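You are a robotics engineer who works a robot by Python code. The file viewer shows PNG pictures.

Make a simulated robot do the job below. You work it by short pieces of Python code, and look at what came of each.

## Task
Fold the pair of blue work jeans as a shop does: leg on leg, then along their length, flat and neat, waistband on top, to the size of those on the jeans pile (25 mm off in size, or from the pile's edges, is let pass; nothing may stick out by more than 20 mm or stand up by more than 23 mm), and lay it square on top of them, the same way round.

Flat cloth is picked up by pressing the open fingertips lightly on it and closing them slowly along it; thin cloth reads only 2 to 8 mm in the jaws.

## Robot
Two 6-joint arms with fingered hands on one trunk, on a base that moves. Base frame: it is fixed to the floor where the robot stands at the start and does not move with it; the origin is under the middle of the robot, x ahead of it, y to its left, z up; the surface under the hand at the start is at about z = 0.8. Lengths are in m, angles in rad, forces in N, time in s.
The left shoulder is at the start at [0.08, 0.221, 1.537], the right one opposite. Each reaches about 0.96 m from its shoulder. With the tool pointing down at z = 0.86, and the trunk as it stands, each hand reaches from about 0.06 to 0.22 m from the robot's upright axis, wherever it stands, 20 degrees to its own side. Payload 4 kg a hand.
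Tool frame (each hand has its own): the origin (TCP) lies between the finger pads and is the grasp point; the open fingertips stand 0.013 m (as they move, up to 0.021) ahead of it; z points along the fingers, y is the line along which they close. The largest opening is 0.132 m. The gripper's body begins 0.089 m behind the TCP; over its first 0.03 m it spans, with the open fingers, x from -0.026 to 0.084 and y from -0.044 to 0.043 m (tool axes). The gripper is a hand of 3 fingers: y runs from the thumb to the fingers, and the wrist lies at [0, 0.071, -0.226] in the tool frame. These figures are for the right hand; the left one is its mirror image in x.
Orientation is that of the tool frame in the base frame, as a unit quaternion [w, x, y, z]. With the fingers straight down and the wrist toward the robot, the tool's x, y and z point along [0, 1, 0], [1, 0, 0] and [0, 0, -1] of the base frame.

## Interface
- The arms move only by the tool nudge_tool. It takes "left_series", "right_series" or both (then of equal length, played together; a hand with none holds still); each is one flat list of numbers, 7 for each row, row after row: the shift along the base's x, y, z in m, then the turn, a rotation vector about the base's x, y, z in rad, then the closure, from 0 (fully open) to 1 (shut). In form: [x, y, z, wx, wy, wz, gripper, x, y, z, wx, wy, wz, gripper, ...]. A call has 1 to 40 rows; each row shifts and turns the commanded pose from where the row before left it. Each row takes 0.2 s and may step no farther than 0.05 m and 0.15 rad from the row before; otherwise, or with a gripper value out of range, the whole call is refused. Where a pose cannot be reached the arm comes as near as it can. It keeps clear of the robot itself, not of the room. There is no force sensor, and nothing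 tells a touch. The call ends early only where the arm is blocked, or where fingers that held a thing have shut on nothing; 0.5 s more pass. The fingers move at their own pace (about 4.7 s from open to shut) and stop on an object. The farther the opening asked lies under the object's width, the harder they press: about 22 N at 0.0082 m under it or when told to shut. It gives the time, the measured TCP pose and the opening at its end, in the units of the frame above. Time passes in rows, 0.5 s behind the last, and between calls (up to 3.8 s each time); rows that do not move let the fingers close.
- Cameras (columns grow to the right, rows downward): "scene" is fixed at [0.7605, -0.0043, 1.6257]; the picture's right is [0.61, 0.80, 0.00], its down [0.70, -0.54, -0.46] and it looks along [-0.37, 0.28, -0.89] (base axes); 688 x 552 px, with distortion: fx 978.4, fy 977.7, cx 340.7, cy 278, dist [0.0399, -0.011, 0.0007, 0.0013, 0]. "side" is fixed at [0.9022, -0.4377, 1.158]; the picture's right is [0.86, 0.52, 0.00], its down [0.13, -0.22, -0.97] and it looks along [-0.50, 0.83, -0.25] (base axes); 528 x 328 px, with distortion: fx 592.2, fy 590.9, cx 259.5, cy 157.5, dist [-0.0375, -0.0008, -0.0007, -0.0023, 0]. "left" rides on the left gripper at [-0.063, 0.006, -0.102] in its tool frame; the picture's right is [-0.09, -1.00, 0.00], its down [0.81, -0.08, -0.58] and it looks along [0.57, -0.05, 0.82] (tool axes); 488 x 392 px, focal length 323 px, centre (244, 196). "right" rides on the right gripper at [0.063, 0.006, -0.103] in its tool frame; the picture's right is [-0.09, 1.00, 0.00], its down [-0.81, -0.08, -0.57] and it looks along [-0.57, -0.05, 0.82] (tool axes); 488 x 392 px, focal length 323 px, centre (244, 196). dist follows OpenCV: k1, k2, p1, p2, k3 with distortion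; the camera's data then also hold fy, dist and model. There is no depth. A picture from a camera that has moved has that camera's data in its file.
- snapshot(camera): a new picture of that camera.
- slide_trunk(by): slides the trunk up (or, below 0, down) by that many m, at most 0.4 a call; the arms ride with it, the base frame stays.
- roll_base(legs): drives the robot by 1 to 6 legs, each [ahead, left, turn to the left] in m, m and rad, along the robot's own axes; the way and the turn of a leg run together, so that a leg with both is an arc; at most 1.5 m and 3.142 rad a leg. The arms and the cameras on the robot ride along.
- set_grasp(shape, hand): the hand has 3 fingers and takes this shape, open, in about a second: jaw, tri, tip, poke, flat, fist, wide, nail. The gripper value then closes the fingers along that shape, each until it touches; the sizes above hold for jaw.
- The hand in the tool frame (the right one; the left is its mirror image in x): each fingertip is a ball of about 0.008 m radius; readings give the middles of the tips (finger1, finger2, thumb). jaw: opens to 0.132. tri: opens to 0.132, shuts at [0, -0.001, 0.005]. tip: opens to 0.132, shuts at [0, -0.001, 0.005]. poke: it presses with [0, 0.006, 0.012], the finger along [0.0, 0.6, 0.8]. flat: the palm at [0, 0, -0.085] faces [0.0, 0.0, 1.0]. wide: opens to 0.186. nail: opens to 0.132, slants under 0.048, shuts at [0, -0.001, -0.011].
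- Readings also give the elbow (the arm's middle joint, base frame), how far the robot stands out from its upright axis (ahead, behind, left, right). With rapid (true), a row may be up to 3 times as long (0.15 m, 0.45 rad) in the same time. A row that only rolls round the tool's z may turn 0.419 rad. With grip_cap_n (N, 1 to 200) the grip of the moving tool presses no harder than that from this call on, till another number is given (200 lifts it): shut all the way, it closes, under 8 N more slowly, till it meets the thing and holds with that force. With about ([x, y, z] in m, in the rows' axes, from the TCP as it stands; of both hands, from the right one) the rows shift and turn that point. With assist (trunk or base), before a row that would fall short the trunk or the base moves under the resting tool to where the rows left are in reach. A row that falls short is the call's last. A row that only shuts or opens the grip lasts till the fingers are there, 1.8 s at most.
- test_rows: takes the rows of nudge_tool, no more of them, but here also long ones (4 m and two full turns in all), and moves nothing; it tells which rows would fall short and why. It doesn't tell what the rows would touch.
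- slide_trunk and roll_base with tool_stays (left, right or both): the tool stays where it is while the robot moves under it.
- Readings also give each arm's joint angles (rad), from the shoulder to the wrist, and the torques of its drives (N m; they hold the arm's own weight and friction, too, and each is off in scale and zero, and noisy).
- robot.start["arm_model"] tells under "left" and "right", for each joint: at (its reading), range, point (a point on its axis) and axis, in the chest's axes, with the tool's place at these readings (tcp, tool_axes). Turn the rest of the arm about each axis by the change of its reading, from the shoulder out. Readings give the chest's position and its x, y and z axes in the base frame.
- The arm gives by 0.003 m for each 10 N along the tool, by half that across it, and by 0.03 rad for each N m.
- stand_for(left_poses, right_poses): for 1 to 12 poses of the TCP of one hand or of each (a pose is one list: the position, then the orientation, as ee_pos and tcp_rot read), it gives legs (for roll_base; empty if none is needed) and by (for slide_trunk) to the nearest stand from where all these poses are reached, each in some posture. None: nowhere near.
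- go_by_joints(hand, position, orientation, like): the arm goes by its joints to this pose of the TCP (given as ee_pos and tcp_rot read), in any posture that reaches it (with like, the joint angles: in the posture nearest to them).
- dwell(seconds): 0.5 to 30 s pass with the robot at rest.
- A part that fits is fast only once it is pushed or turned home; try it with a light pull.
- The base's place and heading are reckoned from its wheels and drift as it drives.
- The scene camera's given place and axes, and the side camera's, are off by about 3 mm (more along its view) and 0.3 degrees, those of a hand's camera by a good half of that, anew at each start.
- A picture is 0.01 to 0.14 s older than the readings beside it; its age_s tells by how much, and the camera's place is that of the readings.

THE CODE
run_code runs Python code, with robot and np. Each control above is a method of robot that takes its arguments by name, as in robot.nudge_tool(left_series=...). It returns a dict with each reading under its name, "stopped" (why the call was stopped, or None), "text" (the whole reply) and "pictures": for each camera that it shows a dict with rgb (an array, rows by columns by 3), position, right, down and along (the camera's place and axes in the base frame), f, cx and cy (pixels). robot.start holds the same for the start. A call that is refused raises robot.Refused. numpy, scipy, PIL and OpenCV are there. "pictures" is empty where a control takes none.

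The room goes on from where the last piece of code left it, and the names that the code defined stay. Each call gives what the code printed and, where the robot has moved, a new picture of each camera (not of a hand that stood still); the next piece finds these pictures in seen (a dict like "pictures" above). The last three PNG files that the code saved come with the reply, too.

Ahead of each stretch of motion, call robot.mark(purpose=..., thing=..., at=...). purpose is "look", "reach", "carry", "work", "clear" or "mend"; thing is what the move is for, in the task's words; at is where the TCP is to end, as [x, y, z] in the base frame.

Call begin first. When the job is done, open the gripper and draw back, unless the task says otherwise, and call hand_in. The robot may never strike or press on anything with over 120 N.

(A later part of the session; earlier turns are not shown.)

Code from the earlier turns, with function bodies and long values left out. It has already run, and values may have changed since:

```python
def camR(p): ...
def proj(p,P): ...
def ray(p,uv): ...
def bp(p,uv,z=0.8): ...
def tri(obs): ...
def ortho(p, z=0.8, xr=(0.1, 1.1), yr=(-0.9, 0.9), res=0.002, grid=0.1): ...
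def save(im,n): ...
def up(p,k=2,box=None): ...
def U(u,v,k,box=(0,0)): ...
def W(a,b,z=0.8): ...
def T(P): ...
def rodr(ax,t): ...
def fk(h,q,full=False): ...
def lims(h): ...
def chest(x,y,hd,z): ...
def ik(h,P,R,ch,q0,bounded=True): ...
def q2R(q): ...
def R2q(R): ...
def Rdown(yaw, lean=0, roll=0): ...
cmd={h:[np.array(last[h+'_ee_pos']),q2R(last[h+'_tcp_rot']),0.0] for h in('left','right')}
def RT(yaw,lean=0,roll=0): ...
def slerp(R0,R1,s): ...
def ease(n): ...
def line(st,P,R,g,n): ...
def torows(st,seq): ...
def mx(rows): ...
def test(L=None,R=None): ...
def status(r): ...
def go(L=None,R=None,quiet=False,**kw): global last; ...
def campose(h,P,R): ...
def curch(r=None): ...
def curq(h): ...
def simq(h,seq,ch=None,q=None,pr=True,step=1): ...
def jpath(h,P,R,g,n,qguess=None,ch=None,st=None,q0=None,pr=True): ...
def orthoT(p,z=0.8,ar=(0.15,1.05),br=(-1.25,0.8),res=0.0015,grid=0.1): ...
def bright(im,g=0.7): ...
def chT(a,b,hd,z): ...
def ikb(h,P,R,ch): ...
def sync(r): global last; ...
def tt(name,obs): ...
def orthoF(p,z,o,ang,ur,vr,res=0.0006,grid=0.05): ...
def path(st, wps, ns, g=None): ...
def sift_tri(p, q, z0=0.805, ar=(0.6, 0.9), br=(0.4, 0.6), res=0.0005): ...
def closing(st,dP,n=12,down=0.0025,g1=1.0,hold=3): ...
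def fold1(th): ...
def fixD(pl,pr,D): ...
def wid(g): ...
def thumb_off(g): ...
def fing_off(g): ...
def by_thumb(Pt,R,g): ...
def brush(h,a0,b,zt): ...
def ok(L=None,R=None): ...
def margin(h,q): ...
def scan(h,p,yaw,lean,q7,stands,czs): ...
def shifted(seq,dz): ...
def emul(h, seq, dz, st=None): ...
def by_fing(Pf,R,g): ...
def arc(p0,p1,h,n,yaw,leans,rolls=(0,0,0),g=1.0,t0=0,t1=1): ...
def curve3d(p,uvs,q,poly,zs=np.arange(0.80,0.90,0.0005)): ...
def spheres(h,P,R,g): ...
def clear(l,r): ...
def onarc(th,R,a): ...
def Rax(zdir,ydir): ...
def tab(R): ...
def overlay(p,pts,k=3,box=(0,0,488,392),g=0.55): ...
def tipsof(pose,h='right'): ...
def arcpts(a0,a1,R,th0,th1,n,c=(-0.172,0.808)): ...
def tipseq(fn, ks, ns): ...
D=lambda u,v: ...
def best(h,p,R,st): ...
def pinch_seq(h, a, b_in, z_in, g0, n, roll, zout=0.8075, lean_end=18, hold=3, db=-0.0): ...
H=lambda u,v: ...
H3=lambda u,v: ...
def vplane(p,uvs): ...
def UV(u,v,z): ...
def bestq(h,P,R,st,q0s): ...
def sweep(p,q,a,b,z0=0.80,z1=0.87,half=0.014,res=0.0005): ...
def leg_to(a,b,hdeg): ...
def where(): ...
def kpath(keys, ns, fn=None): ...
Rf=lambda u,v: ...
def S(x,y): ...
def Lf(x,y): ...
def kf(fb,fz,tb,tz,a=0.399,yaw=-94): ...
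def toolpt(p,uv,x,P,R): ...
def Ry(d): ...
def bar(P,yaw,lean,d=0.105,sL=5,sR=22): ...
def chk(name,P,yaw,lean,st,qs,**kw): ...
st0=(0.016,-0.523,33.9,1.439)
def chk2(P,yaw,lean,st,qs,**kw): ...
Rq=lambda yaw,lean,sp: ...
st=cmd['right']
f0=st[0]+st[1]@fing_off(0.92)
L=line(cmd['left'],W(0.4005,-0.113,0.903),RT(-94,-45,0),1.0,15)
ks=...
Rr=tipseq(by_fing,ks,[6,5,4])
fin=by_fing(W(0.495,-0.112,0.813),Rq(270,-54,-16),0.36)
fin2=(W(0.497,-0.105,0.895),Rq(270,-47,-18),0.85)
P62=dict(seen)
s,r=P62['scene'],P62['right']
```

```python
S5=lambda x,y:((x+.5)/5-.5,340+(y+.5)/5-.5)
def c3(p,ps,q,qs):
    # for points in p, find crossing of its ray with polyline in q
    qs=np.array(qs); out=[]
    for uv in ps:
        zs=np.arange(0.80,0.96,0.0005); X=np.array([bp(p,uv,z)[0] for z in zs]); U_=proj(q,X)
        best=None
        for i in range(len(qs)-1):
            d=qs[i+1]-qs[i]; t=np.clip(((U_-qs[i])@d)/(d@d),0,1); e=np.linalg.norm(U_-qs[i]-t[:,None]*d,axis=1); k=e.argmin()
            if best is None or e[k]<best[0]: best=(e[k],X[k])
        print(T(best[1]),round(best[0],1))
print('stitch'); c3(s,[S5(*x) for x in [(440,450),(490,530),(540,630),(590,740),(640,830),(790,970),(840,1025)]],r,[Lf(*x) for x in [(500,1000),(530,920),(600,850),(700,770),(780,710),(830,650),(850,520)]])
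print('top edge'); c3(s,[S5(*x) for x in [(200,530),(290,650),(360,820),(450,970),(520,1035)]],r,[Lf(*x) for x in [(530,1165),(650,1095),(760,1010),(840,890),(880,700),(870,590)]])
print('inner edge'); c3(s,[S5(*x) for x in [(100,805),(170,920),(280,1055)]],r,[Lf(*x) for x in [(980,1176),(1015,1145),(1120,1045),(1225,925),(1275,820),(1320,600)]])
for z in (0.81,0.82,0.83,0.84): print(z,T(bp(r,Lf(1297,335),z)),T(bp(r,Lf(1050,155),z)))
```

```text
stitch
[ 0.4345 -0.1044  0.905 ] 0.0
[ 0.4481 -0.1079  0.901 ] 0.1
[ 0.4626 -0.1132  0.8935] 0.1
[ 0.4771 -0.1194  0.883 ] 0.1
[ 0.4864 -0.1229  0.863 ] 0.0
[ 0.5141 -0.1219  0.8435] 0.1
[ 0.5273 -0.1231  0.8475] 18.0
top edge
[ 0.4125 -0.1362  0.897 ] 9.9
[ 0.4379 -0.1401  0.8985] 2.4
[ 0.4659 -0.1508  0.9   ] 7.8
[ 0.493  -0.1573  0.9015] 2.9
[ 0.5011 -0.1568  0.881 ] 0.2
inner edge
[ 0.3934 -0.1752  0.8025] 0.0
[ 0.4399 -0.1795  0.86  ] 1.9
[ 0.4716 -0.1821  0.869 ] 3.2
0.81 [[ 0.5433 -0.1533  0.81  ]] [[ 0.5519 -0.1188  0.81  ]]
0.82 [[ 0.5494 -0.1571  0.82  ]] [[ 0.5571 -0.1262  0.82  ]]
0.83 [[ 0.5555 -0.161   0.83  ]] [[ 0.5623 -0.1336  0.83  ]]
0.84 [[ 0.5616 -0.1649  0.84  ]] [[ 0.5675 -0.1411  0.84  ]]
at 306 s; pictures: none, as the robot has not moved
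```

```python
arc=[(-0.13,0.85,-50),(-0.03,1.02,-35),(0.12,1.11,-18),(0.22,1.10,-8),(0.30,1.04,0)]
def scan(st,pr=False):
    qs={'left':curq('left'),'right':curq('right')}; worst=0; marg=9
    for b,z,ln in arc:
        for h,a,yw in (('left',0.405,-94),('right',0.545,277)):
            q,e=ik(h,W(a,b,z),RT(yw,ln,0),chT(*st),qs[h]); qs[h]=q; worst=max(worst,e)
            lo,hi=lims(h); m=np.minimum(q-lo,hi-q); m[2]-=0.2; marg=min(marg,m.min())
            if pr: print(b,z,h,q.round(2),round(e,4))
    return round(worst,4),round(marg,2)
res=[]
for a0 in (-0.05,0.016):
  for b0 in (-0.52,-0.42,-0.32,-0.22):
    for hd in (10,22,34,46):
        res.append((scan((a0,b0,hd,1.439)),a0,b0,hd))
for x in sorted(res,key=lambda x:(x[0][0],-x[0][1]))[:14]: print(x)
print(scan(st0,True))
```

```text
((np.float64(0.0141), np.float64(-0.02)), 0.016, -0.32, 46)
((np.float64(0.0358), np.float64(-0.02)), -0.05, -0.32, 46)
((np.float64(0.0484), np.float64(-0.02)), 0.016, -0.32, 34)
((np.float64(0.0576), np.float64(-0.02)), -0.05, -0.22, 46)
((np.float64(0.0621), np.float64(-0.02)), 0.016, -0.22, 10)
((np.float64(0.0709), np.float64(-0.02)), -0.05, -0.32, 34)
((np.float64(0.0785), np.float64(-0.02)), 0.016, -0.42, 46)
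((np.float64(0.083), np.float64(-0.02)), 0.016, -0.32, 22)
((np.float64(0.0992), np.float64(-0.02)), -0.05, -0.42, 46)
((np.float64(0.1068), np.float64(-0.02)), -0.05, -0.32, 22)
((np.float64(0.1155), np.float64(-0.02)), 0.016, -0.42, 34)
((np.float64(0.1163), np.float64(-0.02)), 0.016, -0.32, 10)
((np.float64(0.1292), np.float64(-0.2)), -0.05, -0.22, 34)
((np.float64(0.1371), np.float64(-0.02)), -0.05, -0.42, 34)
-0.13 0.85 left [-0.72  0.21  1.04 -1.55 -1.62 -1.26] 0.0
-0.13 0.85 right [-0.12  0.4   0.77  1.82 -1.03  1.1 ] 0.0
-0.03 1.02 left [-0.41  0.18  1.76 -1.23 -1.44 -1.99] 0.0
-0.03 1.02 right [-0.3   0.55  1.2   1.08 -0.91  2.03] 0.0
0.12 1.11 left [-0.02  0.51  1.69 -0.75 -1.47 -2.43] 0.0
0.12 1.11 right [-0.48  1.27  0.21  0.84 -0.68  2.09] 0.0206
0.22 1.1 left [ 0.17  0.74  1.31 -0.54 -1.4  -2.49] 0.0
0.22 1.1 right [-0.57  1.26  0.21  0.7  -0.5   2.17] 0.1076
0.3 1.04 left [ 0.28  1.02  0.63 -0.44 -1.09 -2.42] 0.0
0.3 1.04 right [-0.62  1.2   0.21  0.71 -0.36  2.12] 0.1921
(np.float64(0.1921), np.float64(-0.02))
at 306 s; pictures: none, as the robot has not moved
```

```python
arc=[(-0.13,0.85,-52),(-0.03,1.01,-45),(0.12,1.09,-35),(0.22,1.07,-28),(0.28,1.02,-22)]
res=[]
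for a0 in (0.016,0.05):
  for b0 in (-0.42,-0.37,-0.32,-0.27):
    for hd in (28,34,40,46,52):
        res.append((scan((a0,b0,hd,1.439)),a0,b0,hd))
for x in sorted(res,key=lambda x:(x[0][0],-x[0][1]))[:10]: print(x)
b=sorted(res,key=lambda x:(x[0][0],-x[0][1]))[0]
print(scan((b[1],b[2],b[3],1.439),True))
print(scan((0.016,-0.33,34,1.439),True))
```

```text
((np.float64(0.0), np.float64(0.15)), 0.05, -0.37, 52)
((np.float64(0.0), np.float64(0.11)), 0.05, -0.37, 46)
((np.float64(0.0), np.float64(0.05)), 0.05, -0.32, 46)
((np.float64(0.0005), np.float64(0.0)), 0.05, -0.32, 40)
((np.float64(0.0006), np.float64(-0.02)), 0.016, -0.37, 46)
((np.float64(0.0015), np.float64(-0.02)), 0.05, -0.32, 52)
((np.float64(0.0041), np.float64(-0.02)), 0.05, -0.42, 52)
((np.float64(0.0052), np.float64(-0.02)), 0.016, -0.32, 34)
((np.float64(0.0068), np.float64(-0.02)), 0.016, -0.37, 52)
((np.float64(0.0073), np.float64(-0.02)), 0.05, -0.37, 40)
-0.13 0.85 left [-1.28  0.5   0.58 -1.45 -1.85 -1.07] 0.0
-0.13 0.85 right [ 0.61 -0.13  1.42  1.65 -1.41  1.29] 0.0
-0.03 1.01 left [-1.06  0.24  1.54 -1.5  -1.67 -1.78] 0.0
-0.03 1.01 right [ 0.3  -0.05  1.9   1.34 -1.14  1.92] 0.0
0.12 1.09 left [-0.69  0.33  1.75 -1.2  -1.46 -2.15] 0.0
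0.12 1.09 right [-0.    0.34  1.75  0.88 -1.09  2.37] 0.0
0.22 1.07 left [-0.46  0.44  1.6  -0.98 -1.33 -2.21] 0.0
0.22 1.07 right [-0.13  0.59  1.34  0.74 -0.98  2.39] 0.0
0.28 1.02 left [-0.34  0.51  1.37 -0.86 -1.21 -2.19] 0.0
0.28 1.02 right [-0.2   0.8   0.86  0.74 -0.81  2.28] 0.0
(np.float64(0.0), np.float64(0.15))
-0.13 0.85 left [-1.12  0.49  0.59 -1.37 -1.99 -1.05] 0.0
-0.13 0.85 right [ 0.28  0.07  1.2   1.66 -1.4   1.27] 0.0
-0.03 1.01 left [-0.9   0.19  1.61 -1.54 -1.83 -1.79] 0.0
-0.03 1.01 right [ 0.03  0.13  1.68  1.36 -1.17  1.88] 0.0
0.12 1.09 left [-0.51  0.23  1.9  -1.27 -1.59 -2.15] 0.0
0.12 1.09 right [-0.25  0.49  1.5   0.97 -1.08  2.25] 0.0
0.22 1.07 left [-0.25  0.29  1.81 -1.03 -1.45 -2.23] 0.0
0.22 1.07 right [-0.38  0.77  1.01  0.87 -0.93  2.21] 0.0
0.28 1.02 left [-0.1   0.34  1.64 -0.88 -1.33 -2.22] 0.0
0.28 1.02 right [-0.45  1.13  0.21  1.08 -0.63  1.82] 0.0115
(np.float64(0.0115), np.float64(-0.02))
at 306 s; pictures: none, as the robot has not moved
```

```python
st=cmd['right']; f0=st[0]+st[1]@fing_off(st[2])
ks=[(f0,st[1],st[2]),(W(0.533,-0.130,0.817),Rq(273,-55,-6),0.42),(W(0.542,-0.120,0.842),Rq(275,-58,-2),0.56),(W(0.544,-0.116,0.872),Rq(276,-60,0),0.72)]
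Rr=tipseq(by_fing,ks,[3,4,4])
print(min(clear(cmd['left'],r) for r in Rr))
if ok(None,Rr):
    robot.mark(purpose='mend',thing='waistband, take it again to re-lay the waist fold shorter',at=[float(x) for x in Rr[-1][0]])
    go(None,Rr)
    p=robot.snapshot(camera='right')['pictures']['right']; save(overlay(p,tipsof(cmd['right']),3),'a.png')
    p=robot.snapshot(camera='side')['pictures']['side']; save(bright(up(p,5,(0,190,280,328)),0.6),'b.png')
```

```text
0.031114174047333024
R 11 (np.float64(0.0066), np.float64(0.02))
every row is in reach
t 309.0 stopped None base [0.1266, -0.5076, 0.806] chest [0.1249, -0.503, 1.4393]
left abz [ 0.4    -0.1134  0.9023] err [-0.0005 -0.0004 -0.0007] rot [-0.006  0.003  0.004] w 0.0176 q [-0.663, 0.145, 0.0, 1.363, -1.478, -1.571, -1.51] 
   tq [-1.03, 11.74, 0.01, 6.77, -1.62, -0.25, -0.14] tips [[-0.0121, 0.0143, 0.0048], [0.0121, 0.0142, 0.0039], [0.0, -0.0138, 0.0041]]
right abz [ 0.5433 -0.1081  0.8976] err [ 0.0003 -0.001   0.0002] rot [-0.002  0.002 -0.003] w 0.036 q [-0.129, 0.389, 0.0, 0.822, 1.997, -1.077, 1.047] 
   tq [-0.36, 23.15, 0.1, 7.47, 0.55, -0.68, -0.1] tips [[0.0126, 0.026, 0.005], [-0.0117, 0.0268, 0.0045], [0.0004, -0.0235, 0.0033]]
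at 309 s; pictures: scene, right, side, a.png, b.png
```

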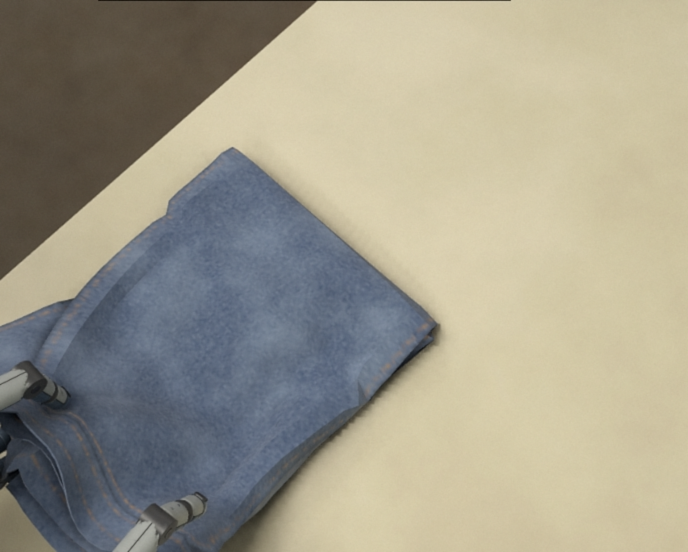

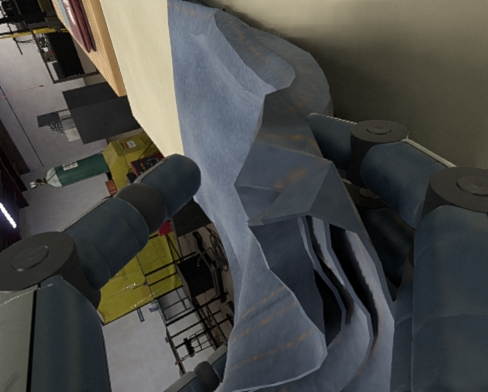

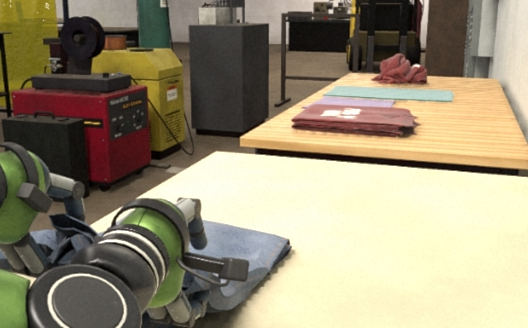

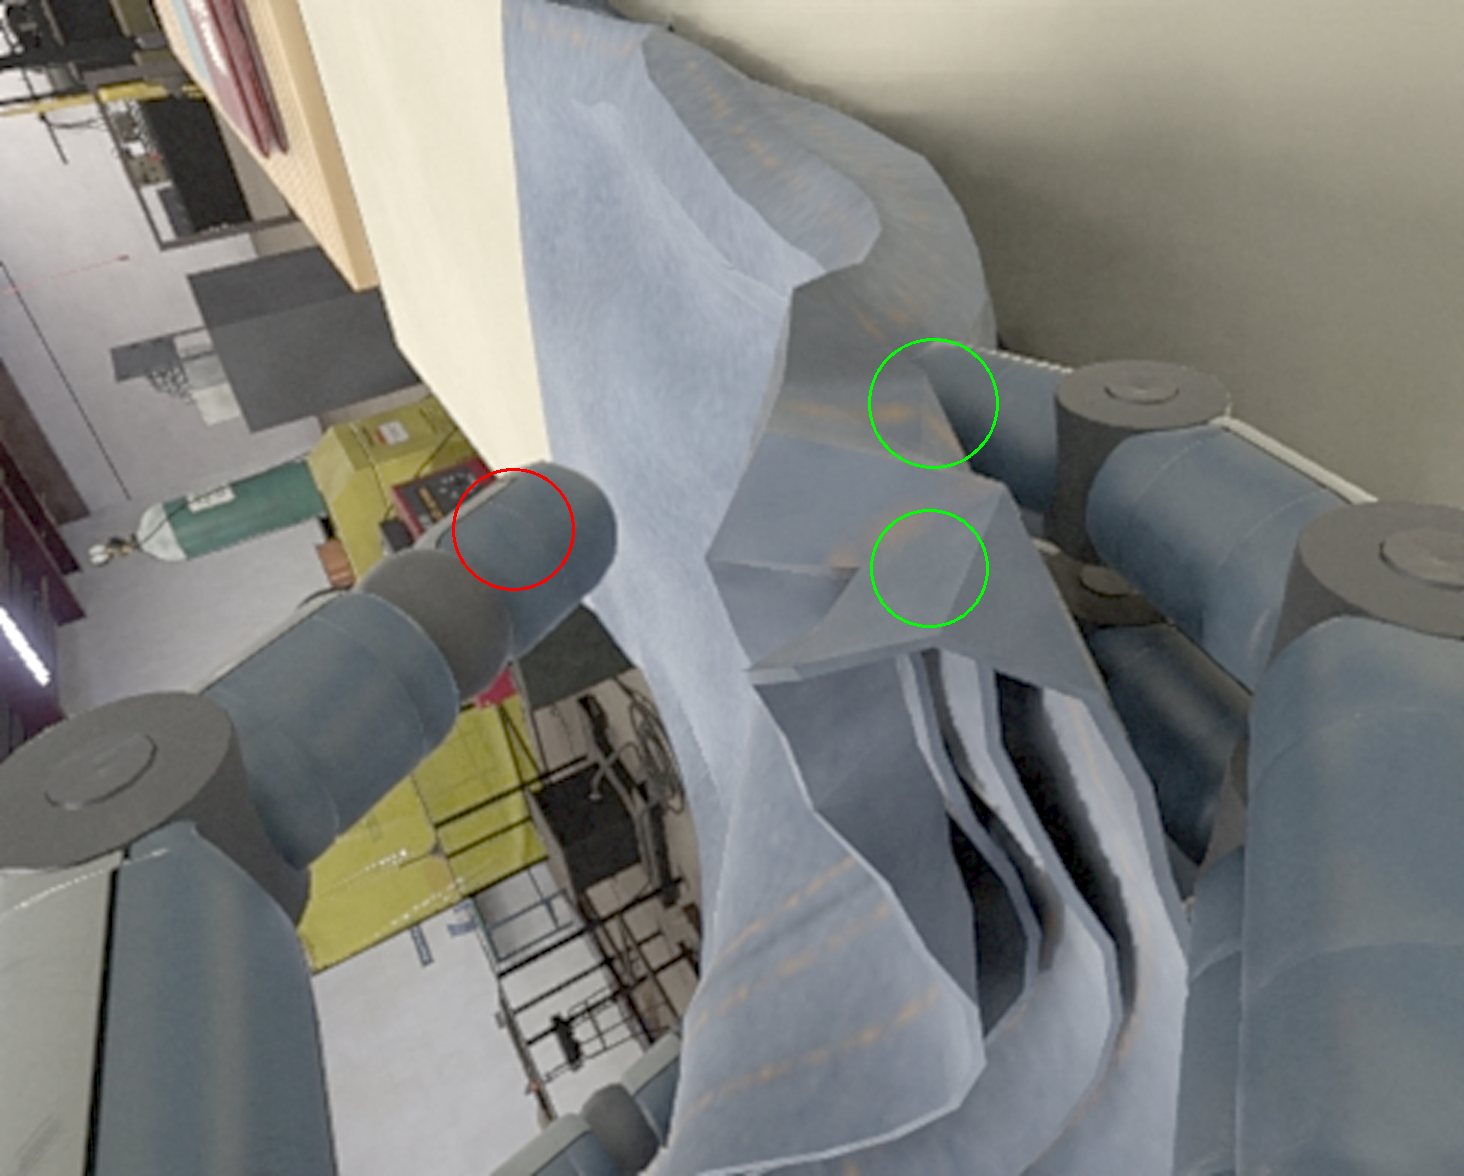

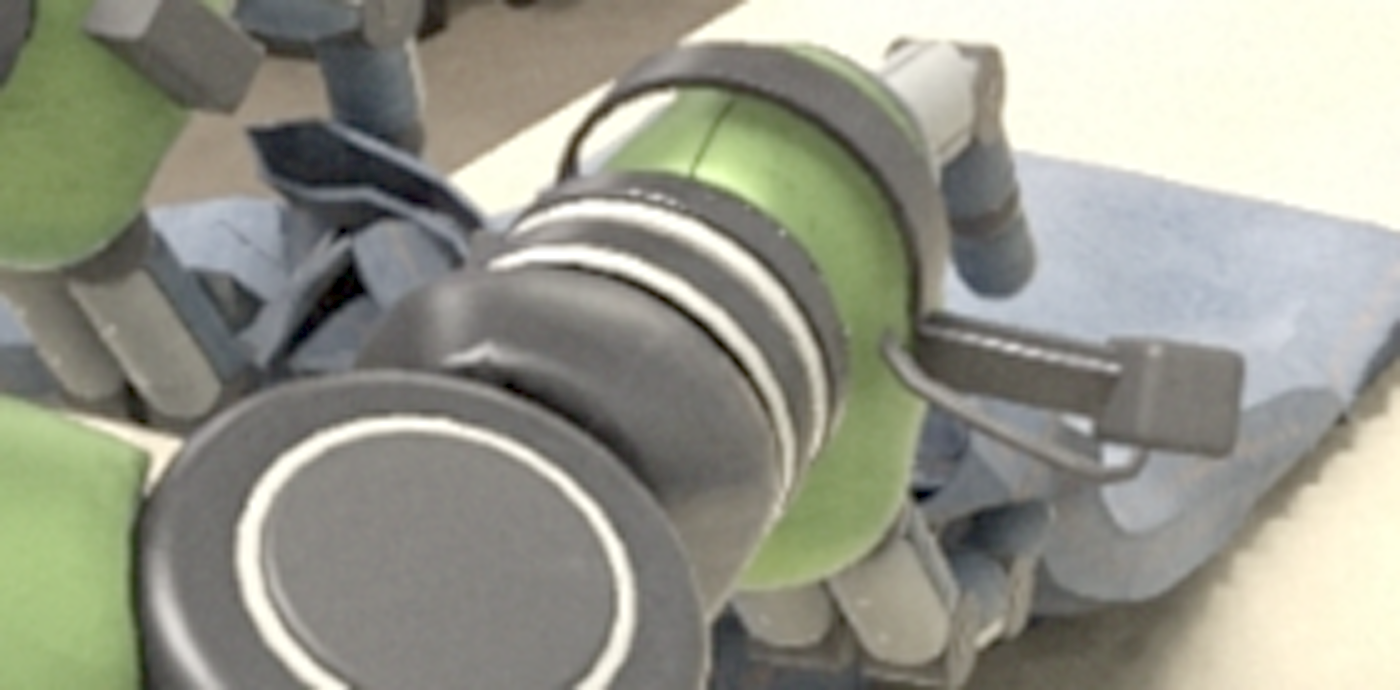

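```python
st=cmd['right']; f0=st[0]+st[1]@fing_off(st[2])
ks=[(f0,st[1],st[2]),(W(0.542,-0.118,0.882),Rq(276,-58,0),0.93)]
Rr=tipseq(by_fing,ks,[5]); Rr+=[(Rr[-1][0],Rr[-1][1],1.0)]*2
robot.mark(purpose='mend',thing='waistband, take it again to re-lay the waist fold shorter',at=[float(x) for x in Rr[-1][0]])
go(None,Rr,grip_cap_n=10)
p=robot.snapshot(camera='right')['pictures']['right']; save(bright(up(p,3),0.55),'a.png')
```

```text
t 311.2 stopped None base [0.1266, -0.5076, 0.806] chest [0.1249, -0.503, 1.4393]
left abz [ 0.4    -0.1134  0.9023] err [-0.0005 -0.0004 -0.0007] rot [-0.006  0.003  0.004] w 0.0176 q [-0.663, 0.145, 0.0, 1.363, -1.478, -1.571, -1.51] 
   tq [-0.9, 11.47, -0.03, 7.09, -1.58, -0.26, -0.14] tips [[-0.0121, 0.0143, 0.0048], [0.0121, 0.0142, 0.0039], [0.0, -0.0138, 0.0041]]
right abz [ 0.5426 -0.1165  0.8955] err [ 0.0009 -0.0009  0.0002] rot [ 0.003 -0.002 -0.004] w 0.0104 q [-0.12, 0.358, 0.0, 0.887, 1.944, -1.058, 1.094] 
   tq [0.33, 21.93, -0.07, 6.74, 0.54, -0.6, -0.1] tips [[0.0123, 0.01, 0.004], [-0.0121, 0.0108, 0.0049], [0.0002, -0.0101, 0.0029]]
at 311 s; pictures: scene, right, side, a.png
```

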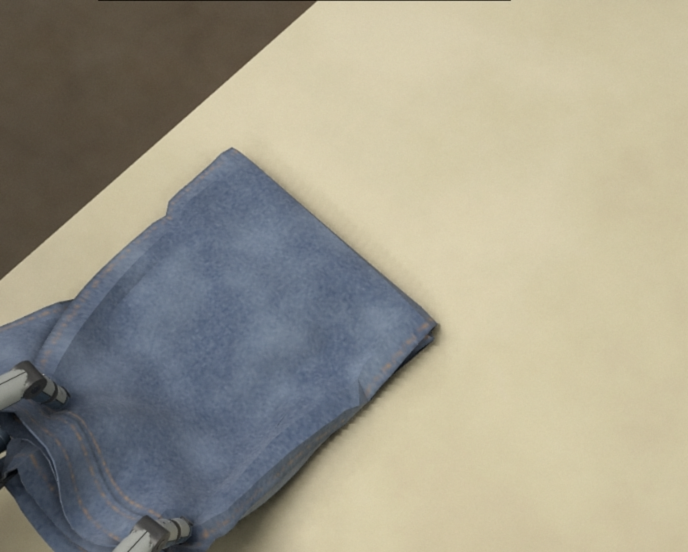

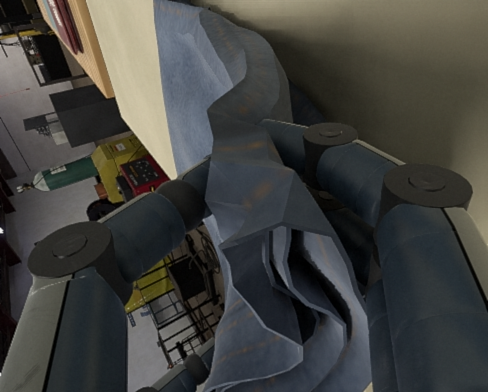

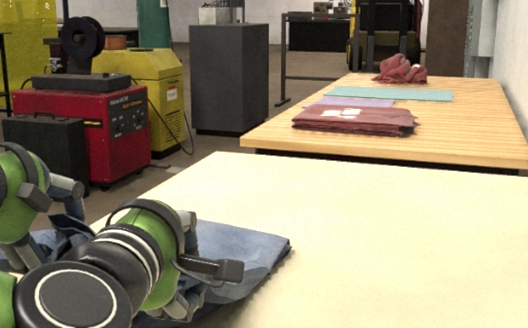

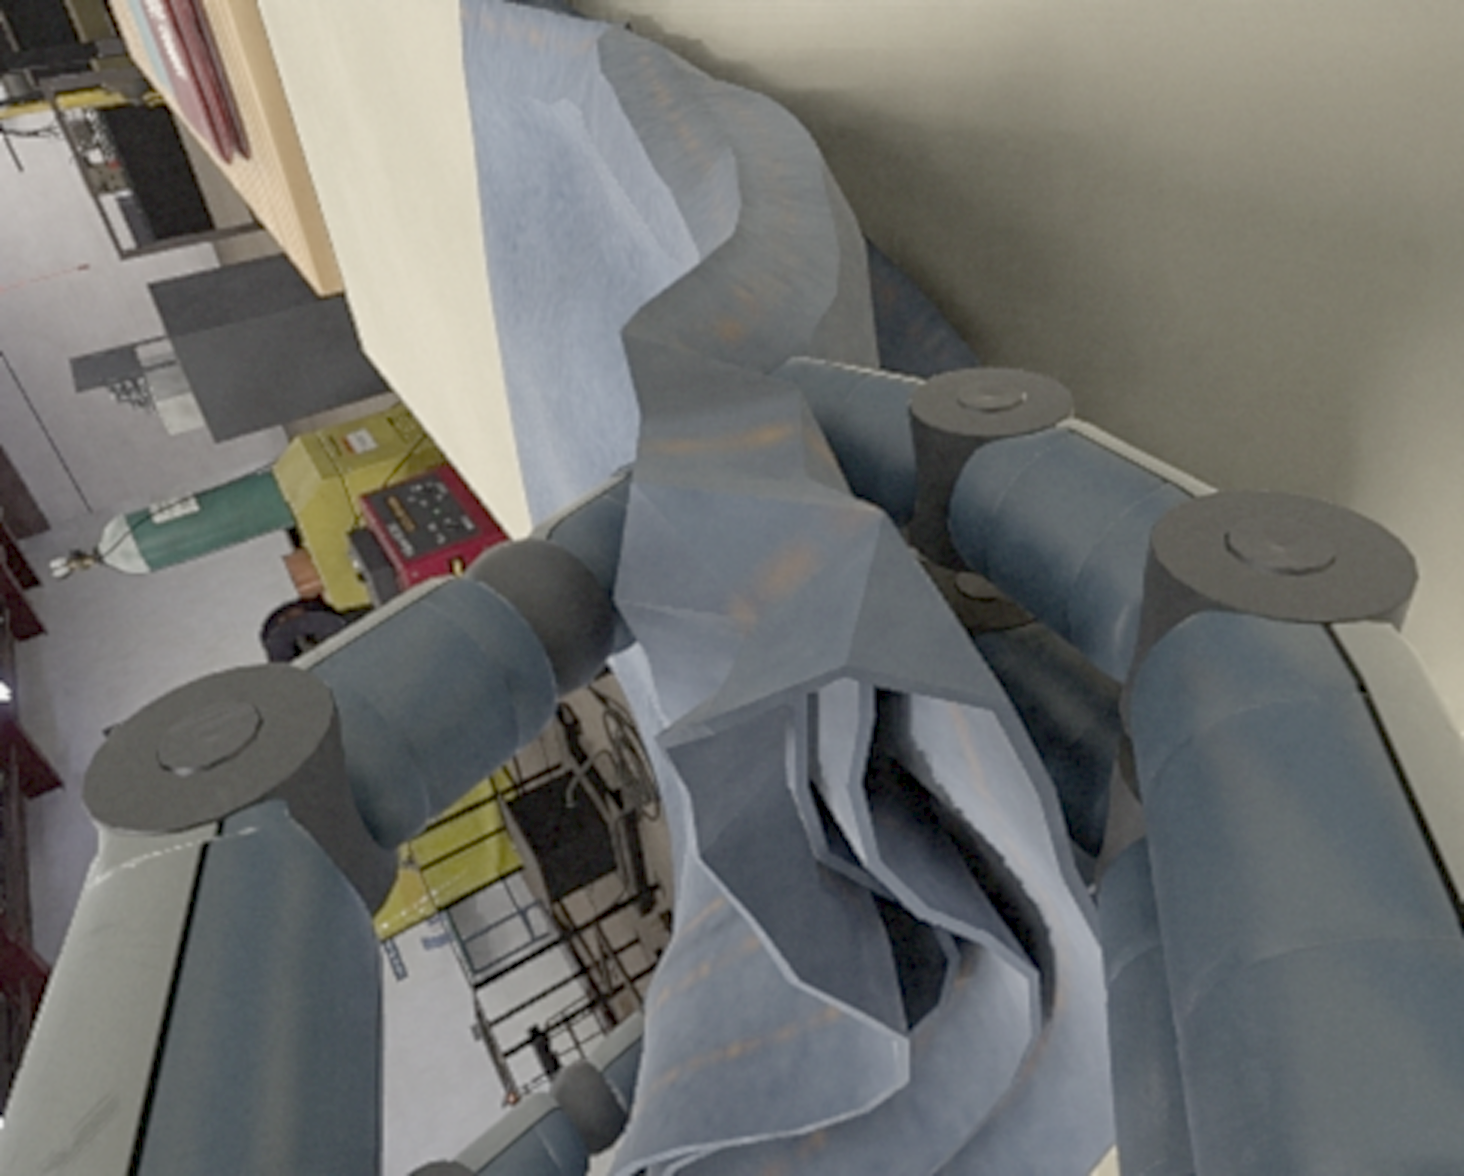

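```python
st=cmd['left']; g0=0.87; f0=st[0]+st[1]@fing_off(g0); print(T(f0))
ks=[(f0,st[1],g0),(W(0.403,-0.124,0.886),RT(-94,-52,0),0.66)]
L=tipseq(by_fing,ks,[5]); L=[(P,R,min(g,0.74)) for P,R,g in L]
robot.mark(purpose='mend',thing='hem fold, let it back down and keep the waistband',at=[float(x) for x in L[-1][0]])
go(L)
p=robot.snapshot(camera='left')['pictures']['left']; save(bright(up(p,3),0.55),'a.png')
```

```text
[ 0.3999 -0.1212  0.8877]
t 312.8 stopped None base [0.1266, -0.5076, 0.806] chest [0.1248, -0.5034, 1.4393]
left abz [ 0.4037 -0.1102  0.9133] err [-0.0003 -0.001   0.0003] rot [0.002 0.002 0.003] w 0.0443 q [-0.684, 0.164, 0.0, 1.286, -1.606, -1.6, -1.452] 
   tq [-0.4, 11.31, -0.18, 6.07, -1.29, -0.19, -0.14] tips [[-0.0114, 0.0297, 0.0056], [0.0126, 0.0309, 0.0054], [0.0001, -0.0309, 0.0039]]
right abz [ 0.5426 -0.1166  0.8957] err [ 0.0009 -0.001   0.0004] rot [ 0.005 -0.002 -0.004] w 0.0072 q [-0.12, 0.36, 0.0, 0.885, 1.944, -1.058, 1.093] 
   tq [0.85, 22.16, -0.86, 8.86, 0.6, -0.55, 0.01] tips [[0.0128, 0.0098, 0.0052], [-0.0118, 0.0103, 0.0051], [-0.0006, -0.0101, 0.0029]]
at 313 s; pictures: scene, right, left, side, a.png
```

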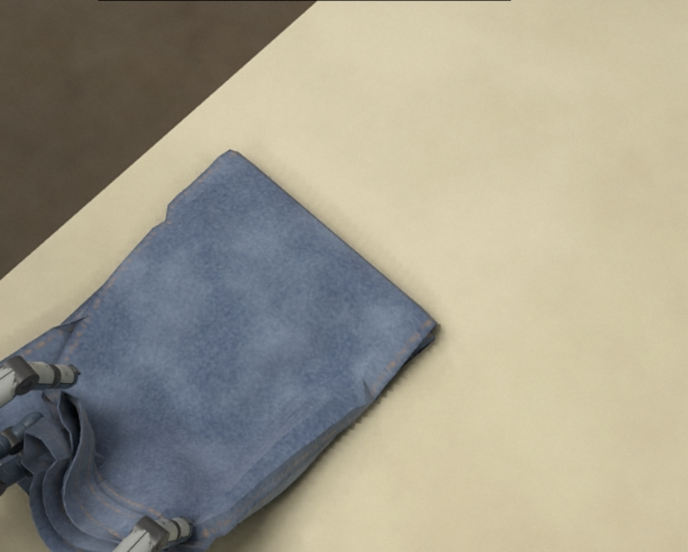

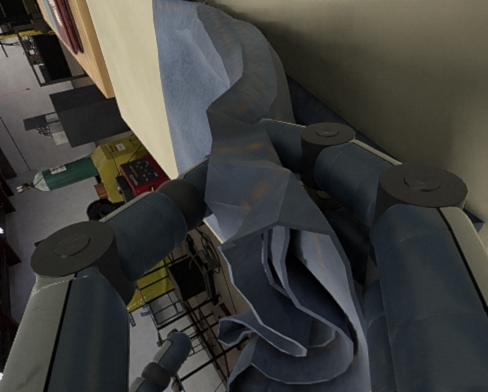

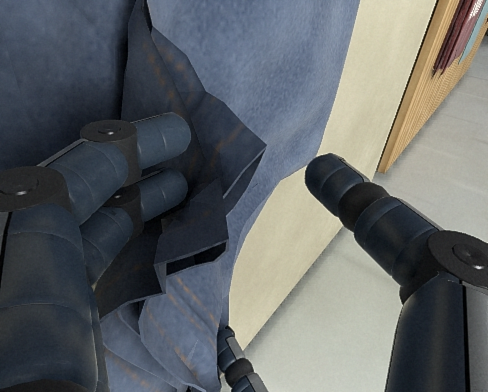

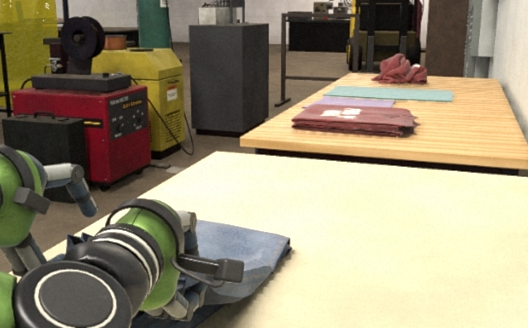

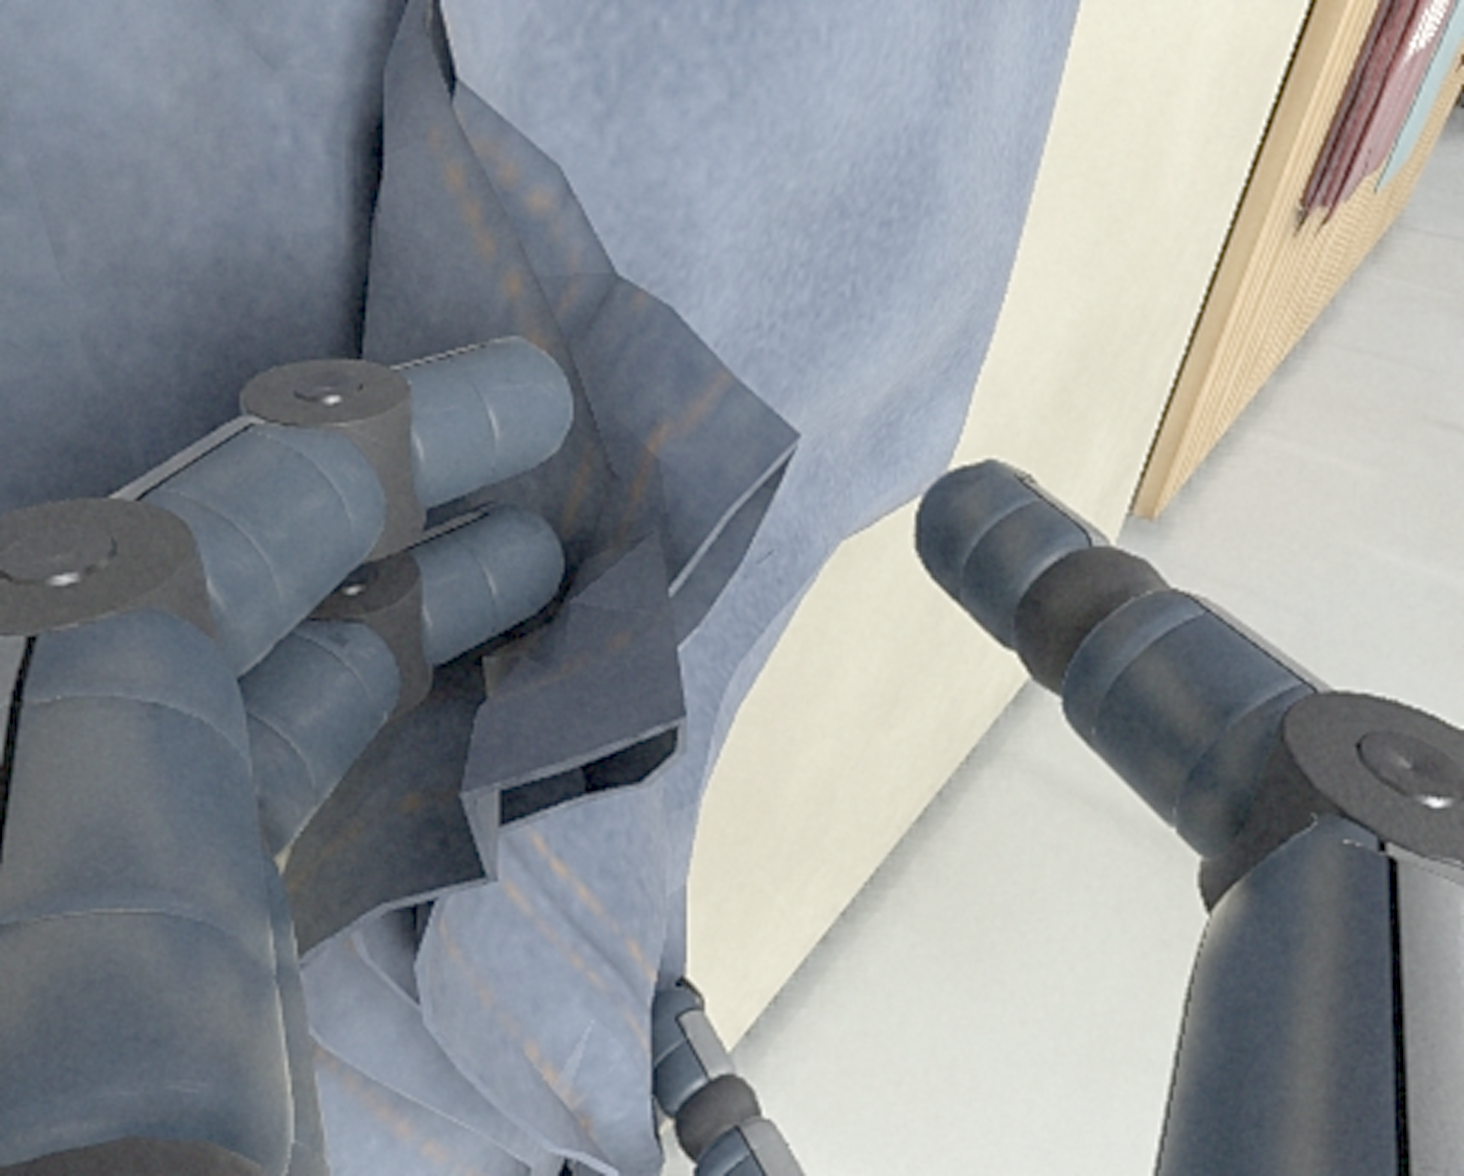

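```python
P63=dict(seen)
save(bright(up(P63['scene'],7,(0,350,200,552)),0.55),'a.png')
save(bright(up(P63['right'],5,(120,250,400,392)),0.55),'b.png')
```

```text
at 313 s; pictures: a.png, b.png
```

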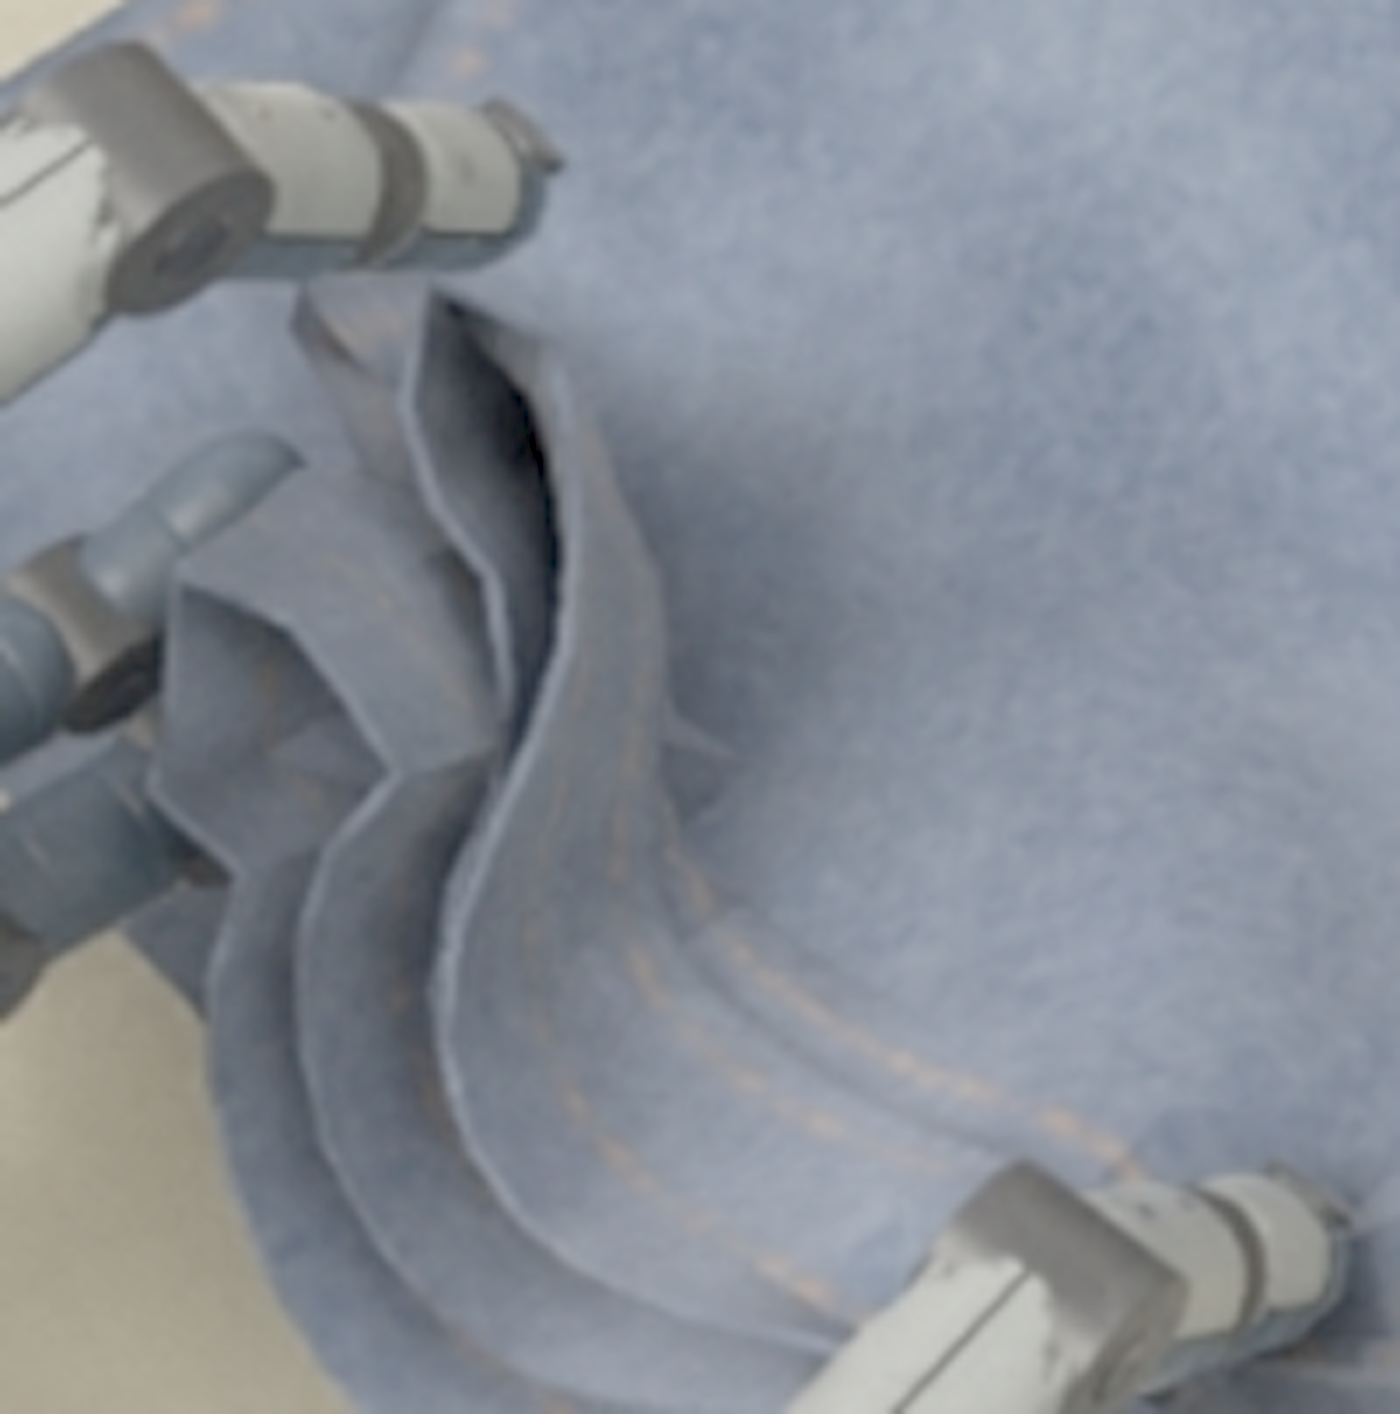

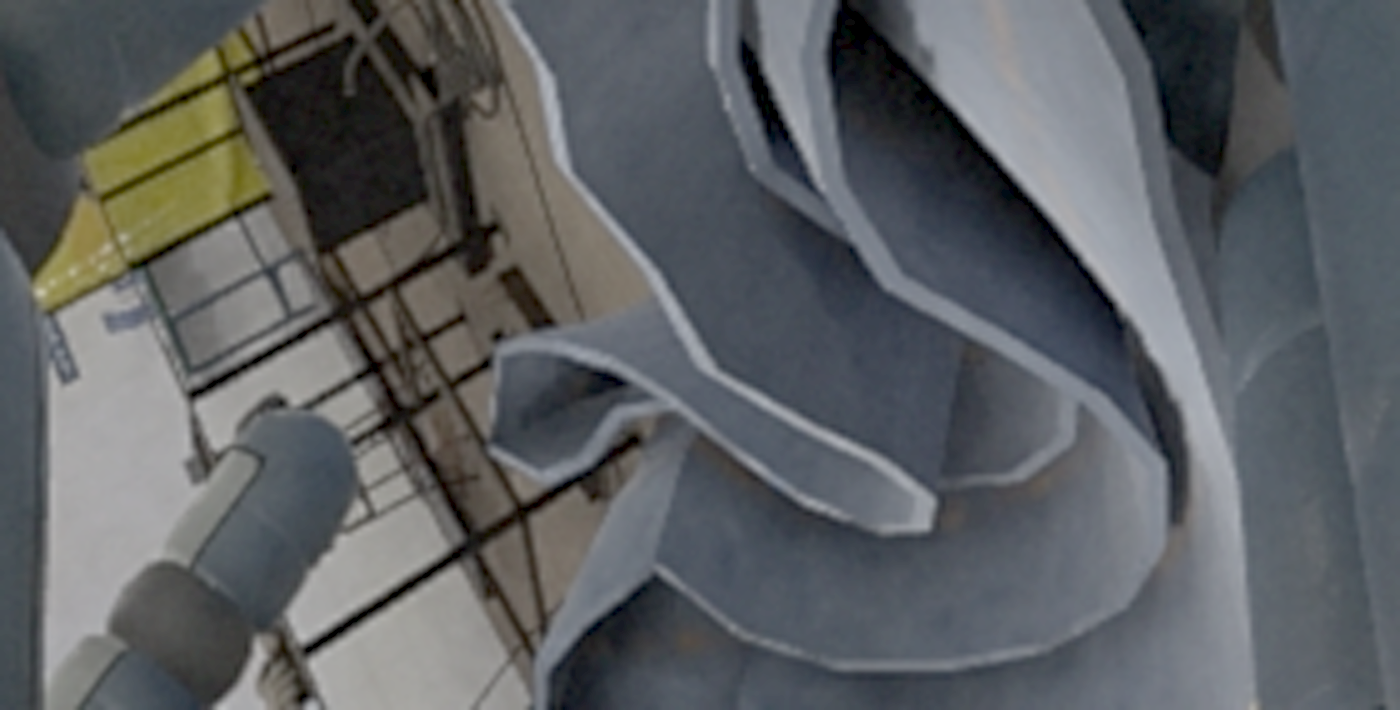

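```python
s,l,r=P63['scene'],P63['left'],P63['right']
S7=lambda x,y:((x+.5)/7-.5,350+(y+.5)/7-.5); R5=lambda x,y:(120+(x+.5)/5-.5,250+(y+.5)/5-.5)
tt('top leg corner',[(s,S7(432,285)),(l,Lf(798,435)),(r,R5(490,452))])
tt('top sheet kink',[(s,S7(555,352)),(r,R5(497,352))])
tt('inner leg corner',[(s,S7(178,578)),(l,Lf(683,720))])
tt('inner kink',[(s,S7(152,790)),(l,Lf(465,797))])
tt('inner kink2',[(s,S7(238,872)),(l,Lf(492,875))])
tt('3rd kink',[(s,S7(392,775)),(r,R5(655,572))])
tt('side seam',[(s,S7(295,318)),(l,Lf(565,180))])
tt('side seam2',[(s,S7(302,460)),(l,Lf(660,538))])
for z in (0.822,0.83): print([T(bp(l,Lf(*x),z)).round(3) for x in [(362,350),(380,150),(410,0)]])
save(bright(orthoT(s,z=0.825,ar=(0.22,0.65),br=(-0.25,0.25),res=0.0005,grid=0.05),0.8),'a.png')
```

```text
top leg corner [ 0.3968 -0.0958  0.9104] [[-0.2, -1.2], [-4.5, 1.2], [-1.7, -0.2]]
top sheet kink [ 0.4113 -0.0921  0.9046] [[0.3, -0.0], [0.1, 0.3]]
inner leg corner [ 0.4086 -0.1362  0.926 ] [[0.6, -2.0], [-3.8, 3.4]]
inner kink [ 0.4175 -0.153   0.9103] [[0.9, -1.6], [-3.4, 2.9]]
inner kink2 [ 0.4316 -0.1525  0.9113] [[1.3, -2.3], [-4.4, 3.9]]
3rd kink [ 0.4351 -0.1362  0.9071] [[0.5, -0.1], [0.3, 0.8]]
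side seam [ 0.3712 -0.1044  0.8783] [[-0.1, -3.0], [-4.6, 4.8]]
side seam2 [ 0.4014 -0.119   0.909 ] [[0.1, -0.2], [-0.4, 0.4]]
[array([[ 0.411, -0.1  ,  0.822]]), array([[ 0.379, -0.09 ,  0.822]]), array([[ 0.358, -0.08 ,  0.822]])]
[array([[ 0.407, -0.105,  0.83 ]]), array([[ 0.377, -0.095,  0.83 ]]), array([[ 0.357, -0.086,  0.83 ]])]
at 313 s; pictures: a.png
```

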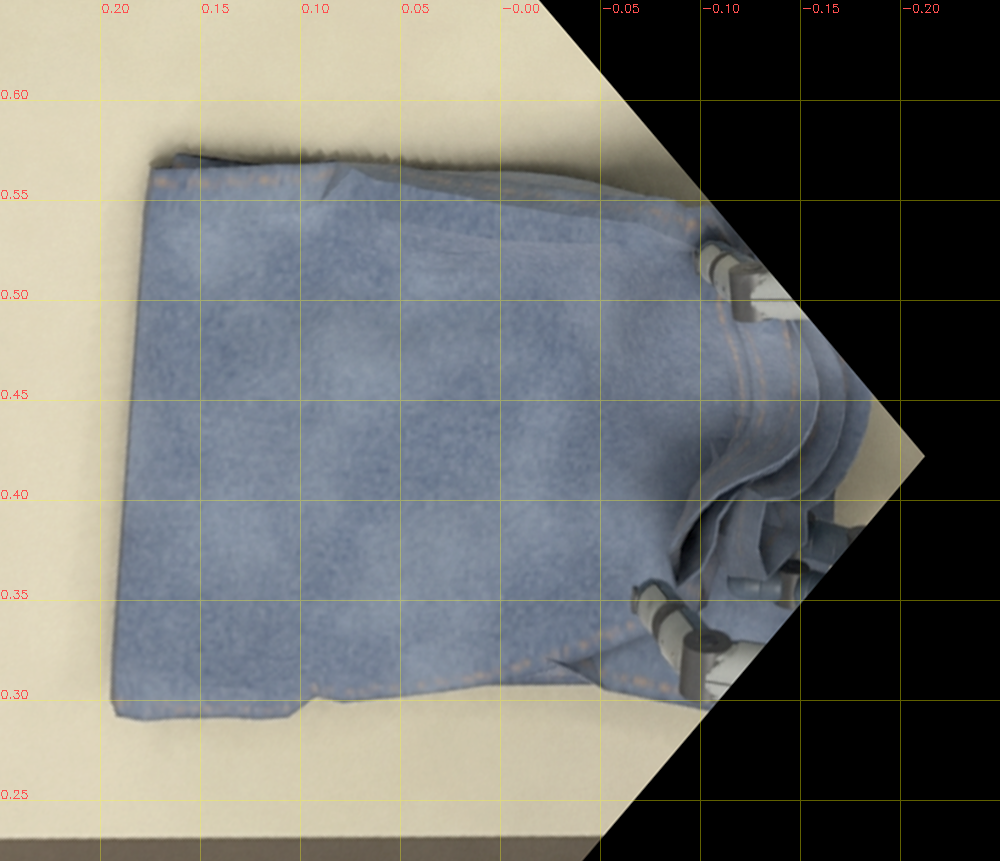

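```python
cmd['left'][2]=0.66
L=kpath([(0.403,-0.124,0.886,-94,-52,0,0.66),(0.404,-0.128,0.880,-94,-35,0,0.57),(0.404,-0.128,0.871,-94,-20,0,0.60),(0.404,-0.122,0.871,-94,-22,0,0.93)],[3,4,9],by_fing)
L+=[(L[-1][0],L[-1][1],1.0)]*2
print(min(clear(l,cmd['right']) for l in L))
if ok(L):
    robot.mark(purpose='mend',thing='waistband, take the outer corner to re-lay the waist fold',at=[float(x) for x in L[-1][0]])
    go(L,grip_cap_n=10)
    p=robot.snapshot(camera='left')['pictures']['left']; save(bright(up(p,3),0.55),'a.png')
```

```text
0.03261243994432467
L 18 (np.float64(0.0058), np.float64(0.11))
every row is in reach
t 317.4 stopped None base [0.1266, -0.5076, 0.806] chest [0.1247, -0.5033, 1.4393]
left abz [ 0.4051 -0.1133  0.8806] err [ 0.0004 -0.0011  0.0002] rot [-0.005  0.002  0.   ] w 0.0104 q [-0.527, 0.154, 0.0, 1.499, -1.07, -1.492, -1.707] 
   tq [-0.34, 10.94, -0.06, 6.51, -0.98, -0.02, -0.15] tips [[-0.0117, 0.0094, 0.0033], [0.0115, 0.0108, 0.0041], [-0.0004, -0.0091, 0.0017]]
right abz [ 0.5425 -0.1165  0.8956] err [ 0.0008 -0.0009  0.0003] rot [ 0.003 -0.003 -0.002] w 0.0068 q [-0.12, 0.36, 0.0, 0.885, 1.944, -1.058, 1.093] 
   tq [0.45, 22.95, -0.9, 8.0, 0.6, -0.59, -0.19] tips [[0.0128, 0.0098, 0.0052], [-0.0118, 0.0103, 0.0051], [-0.0006, -0.0101, 0.0029]]
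at 317 s; pictures: scene, left, side, a.png
```

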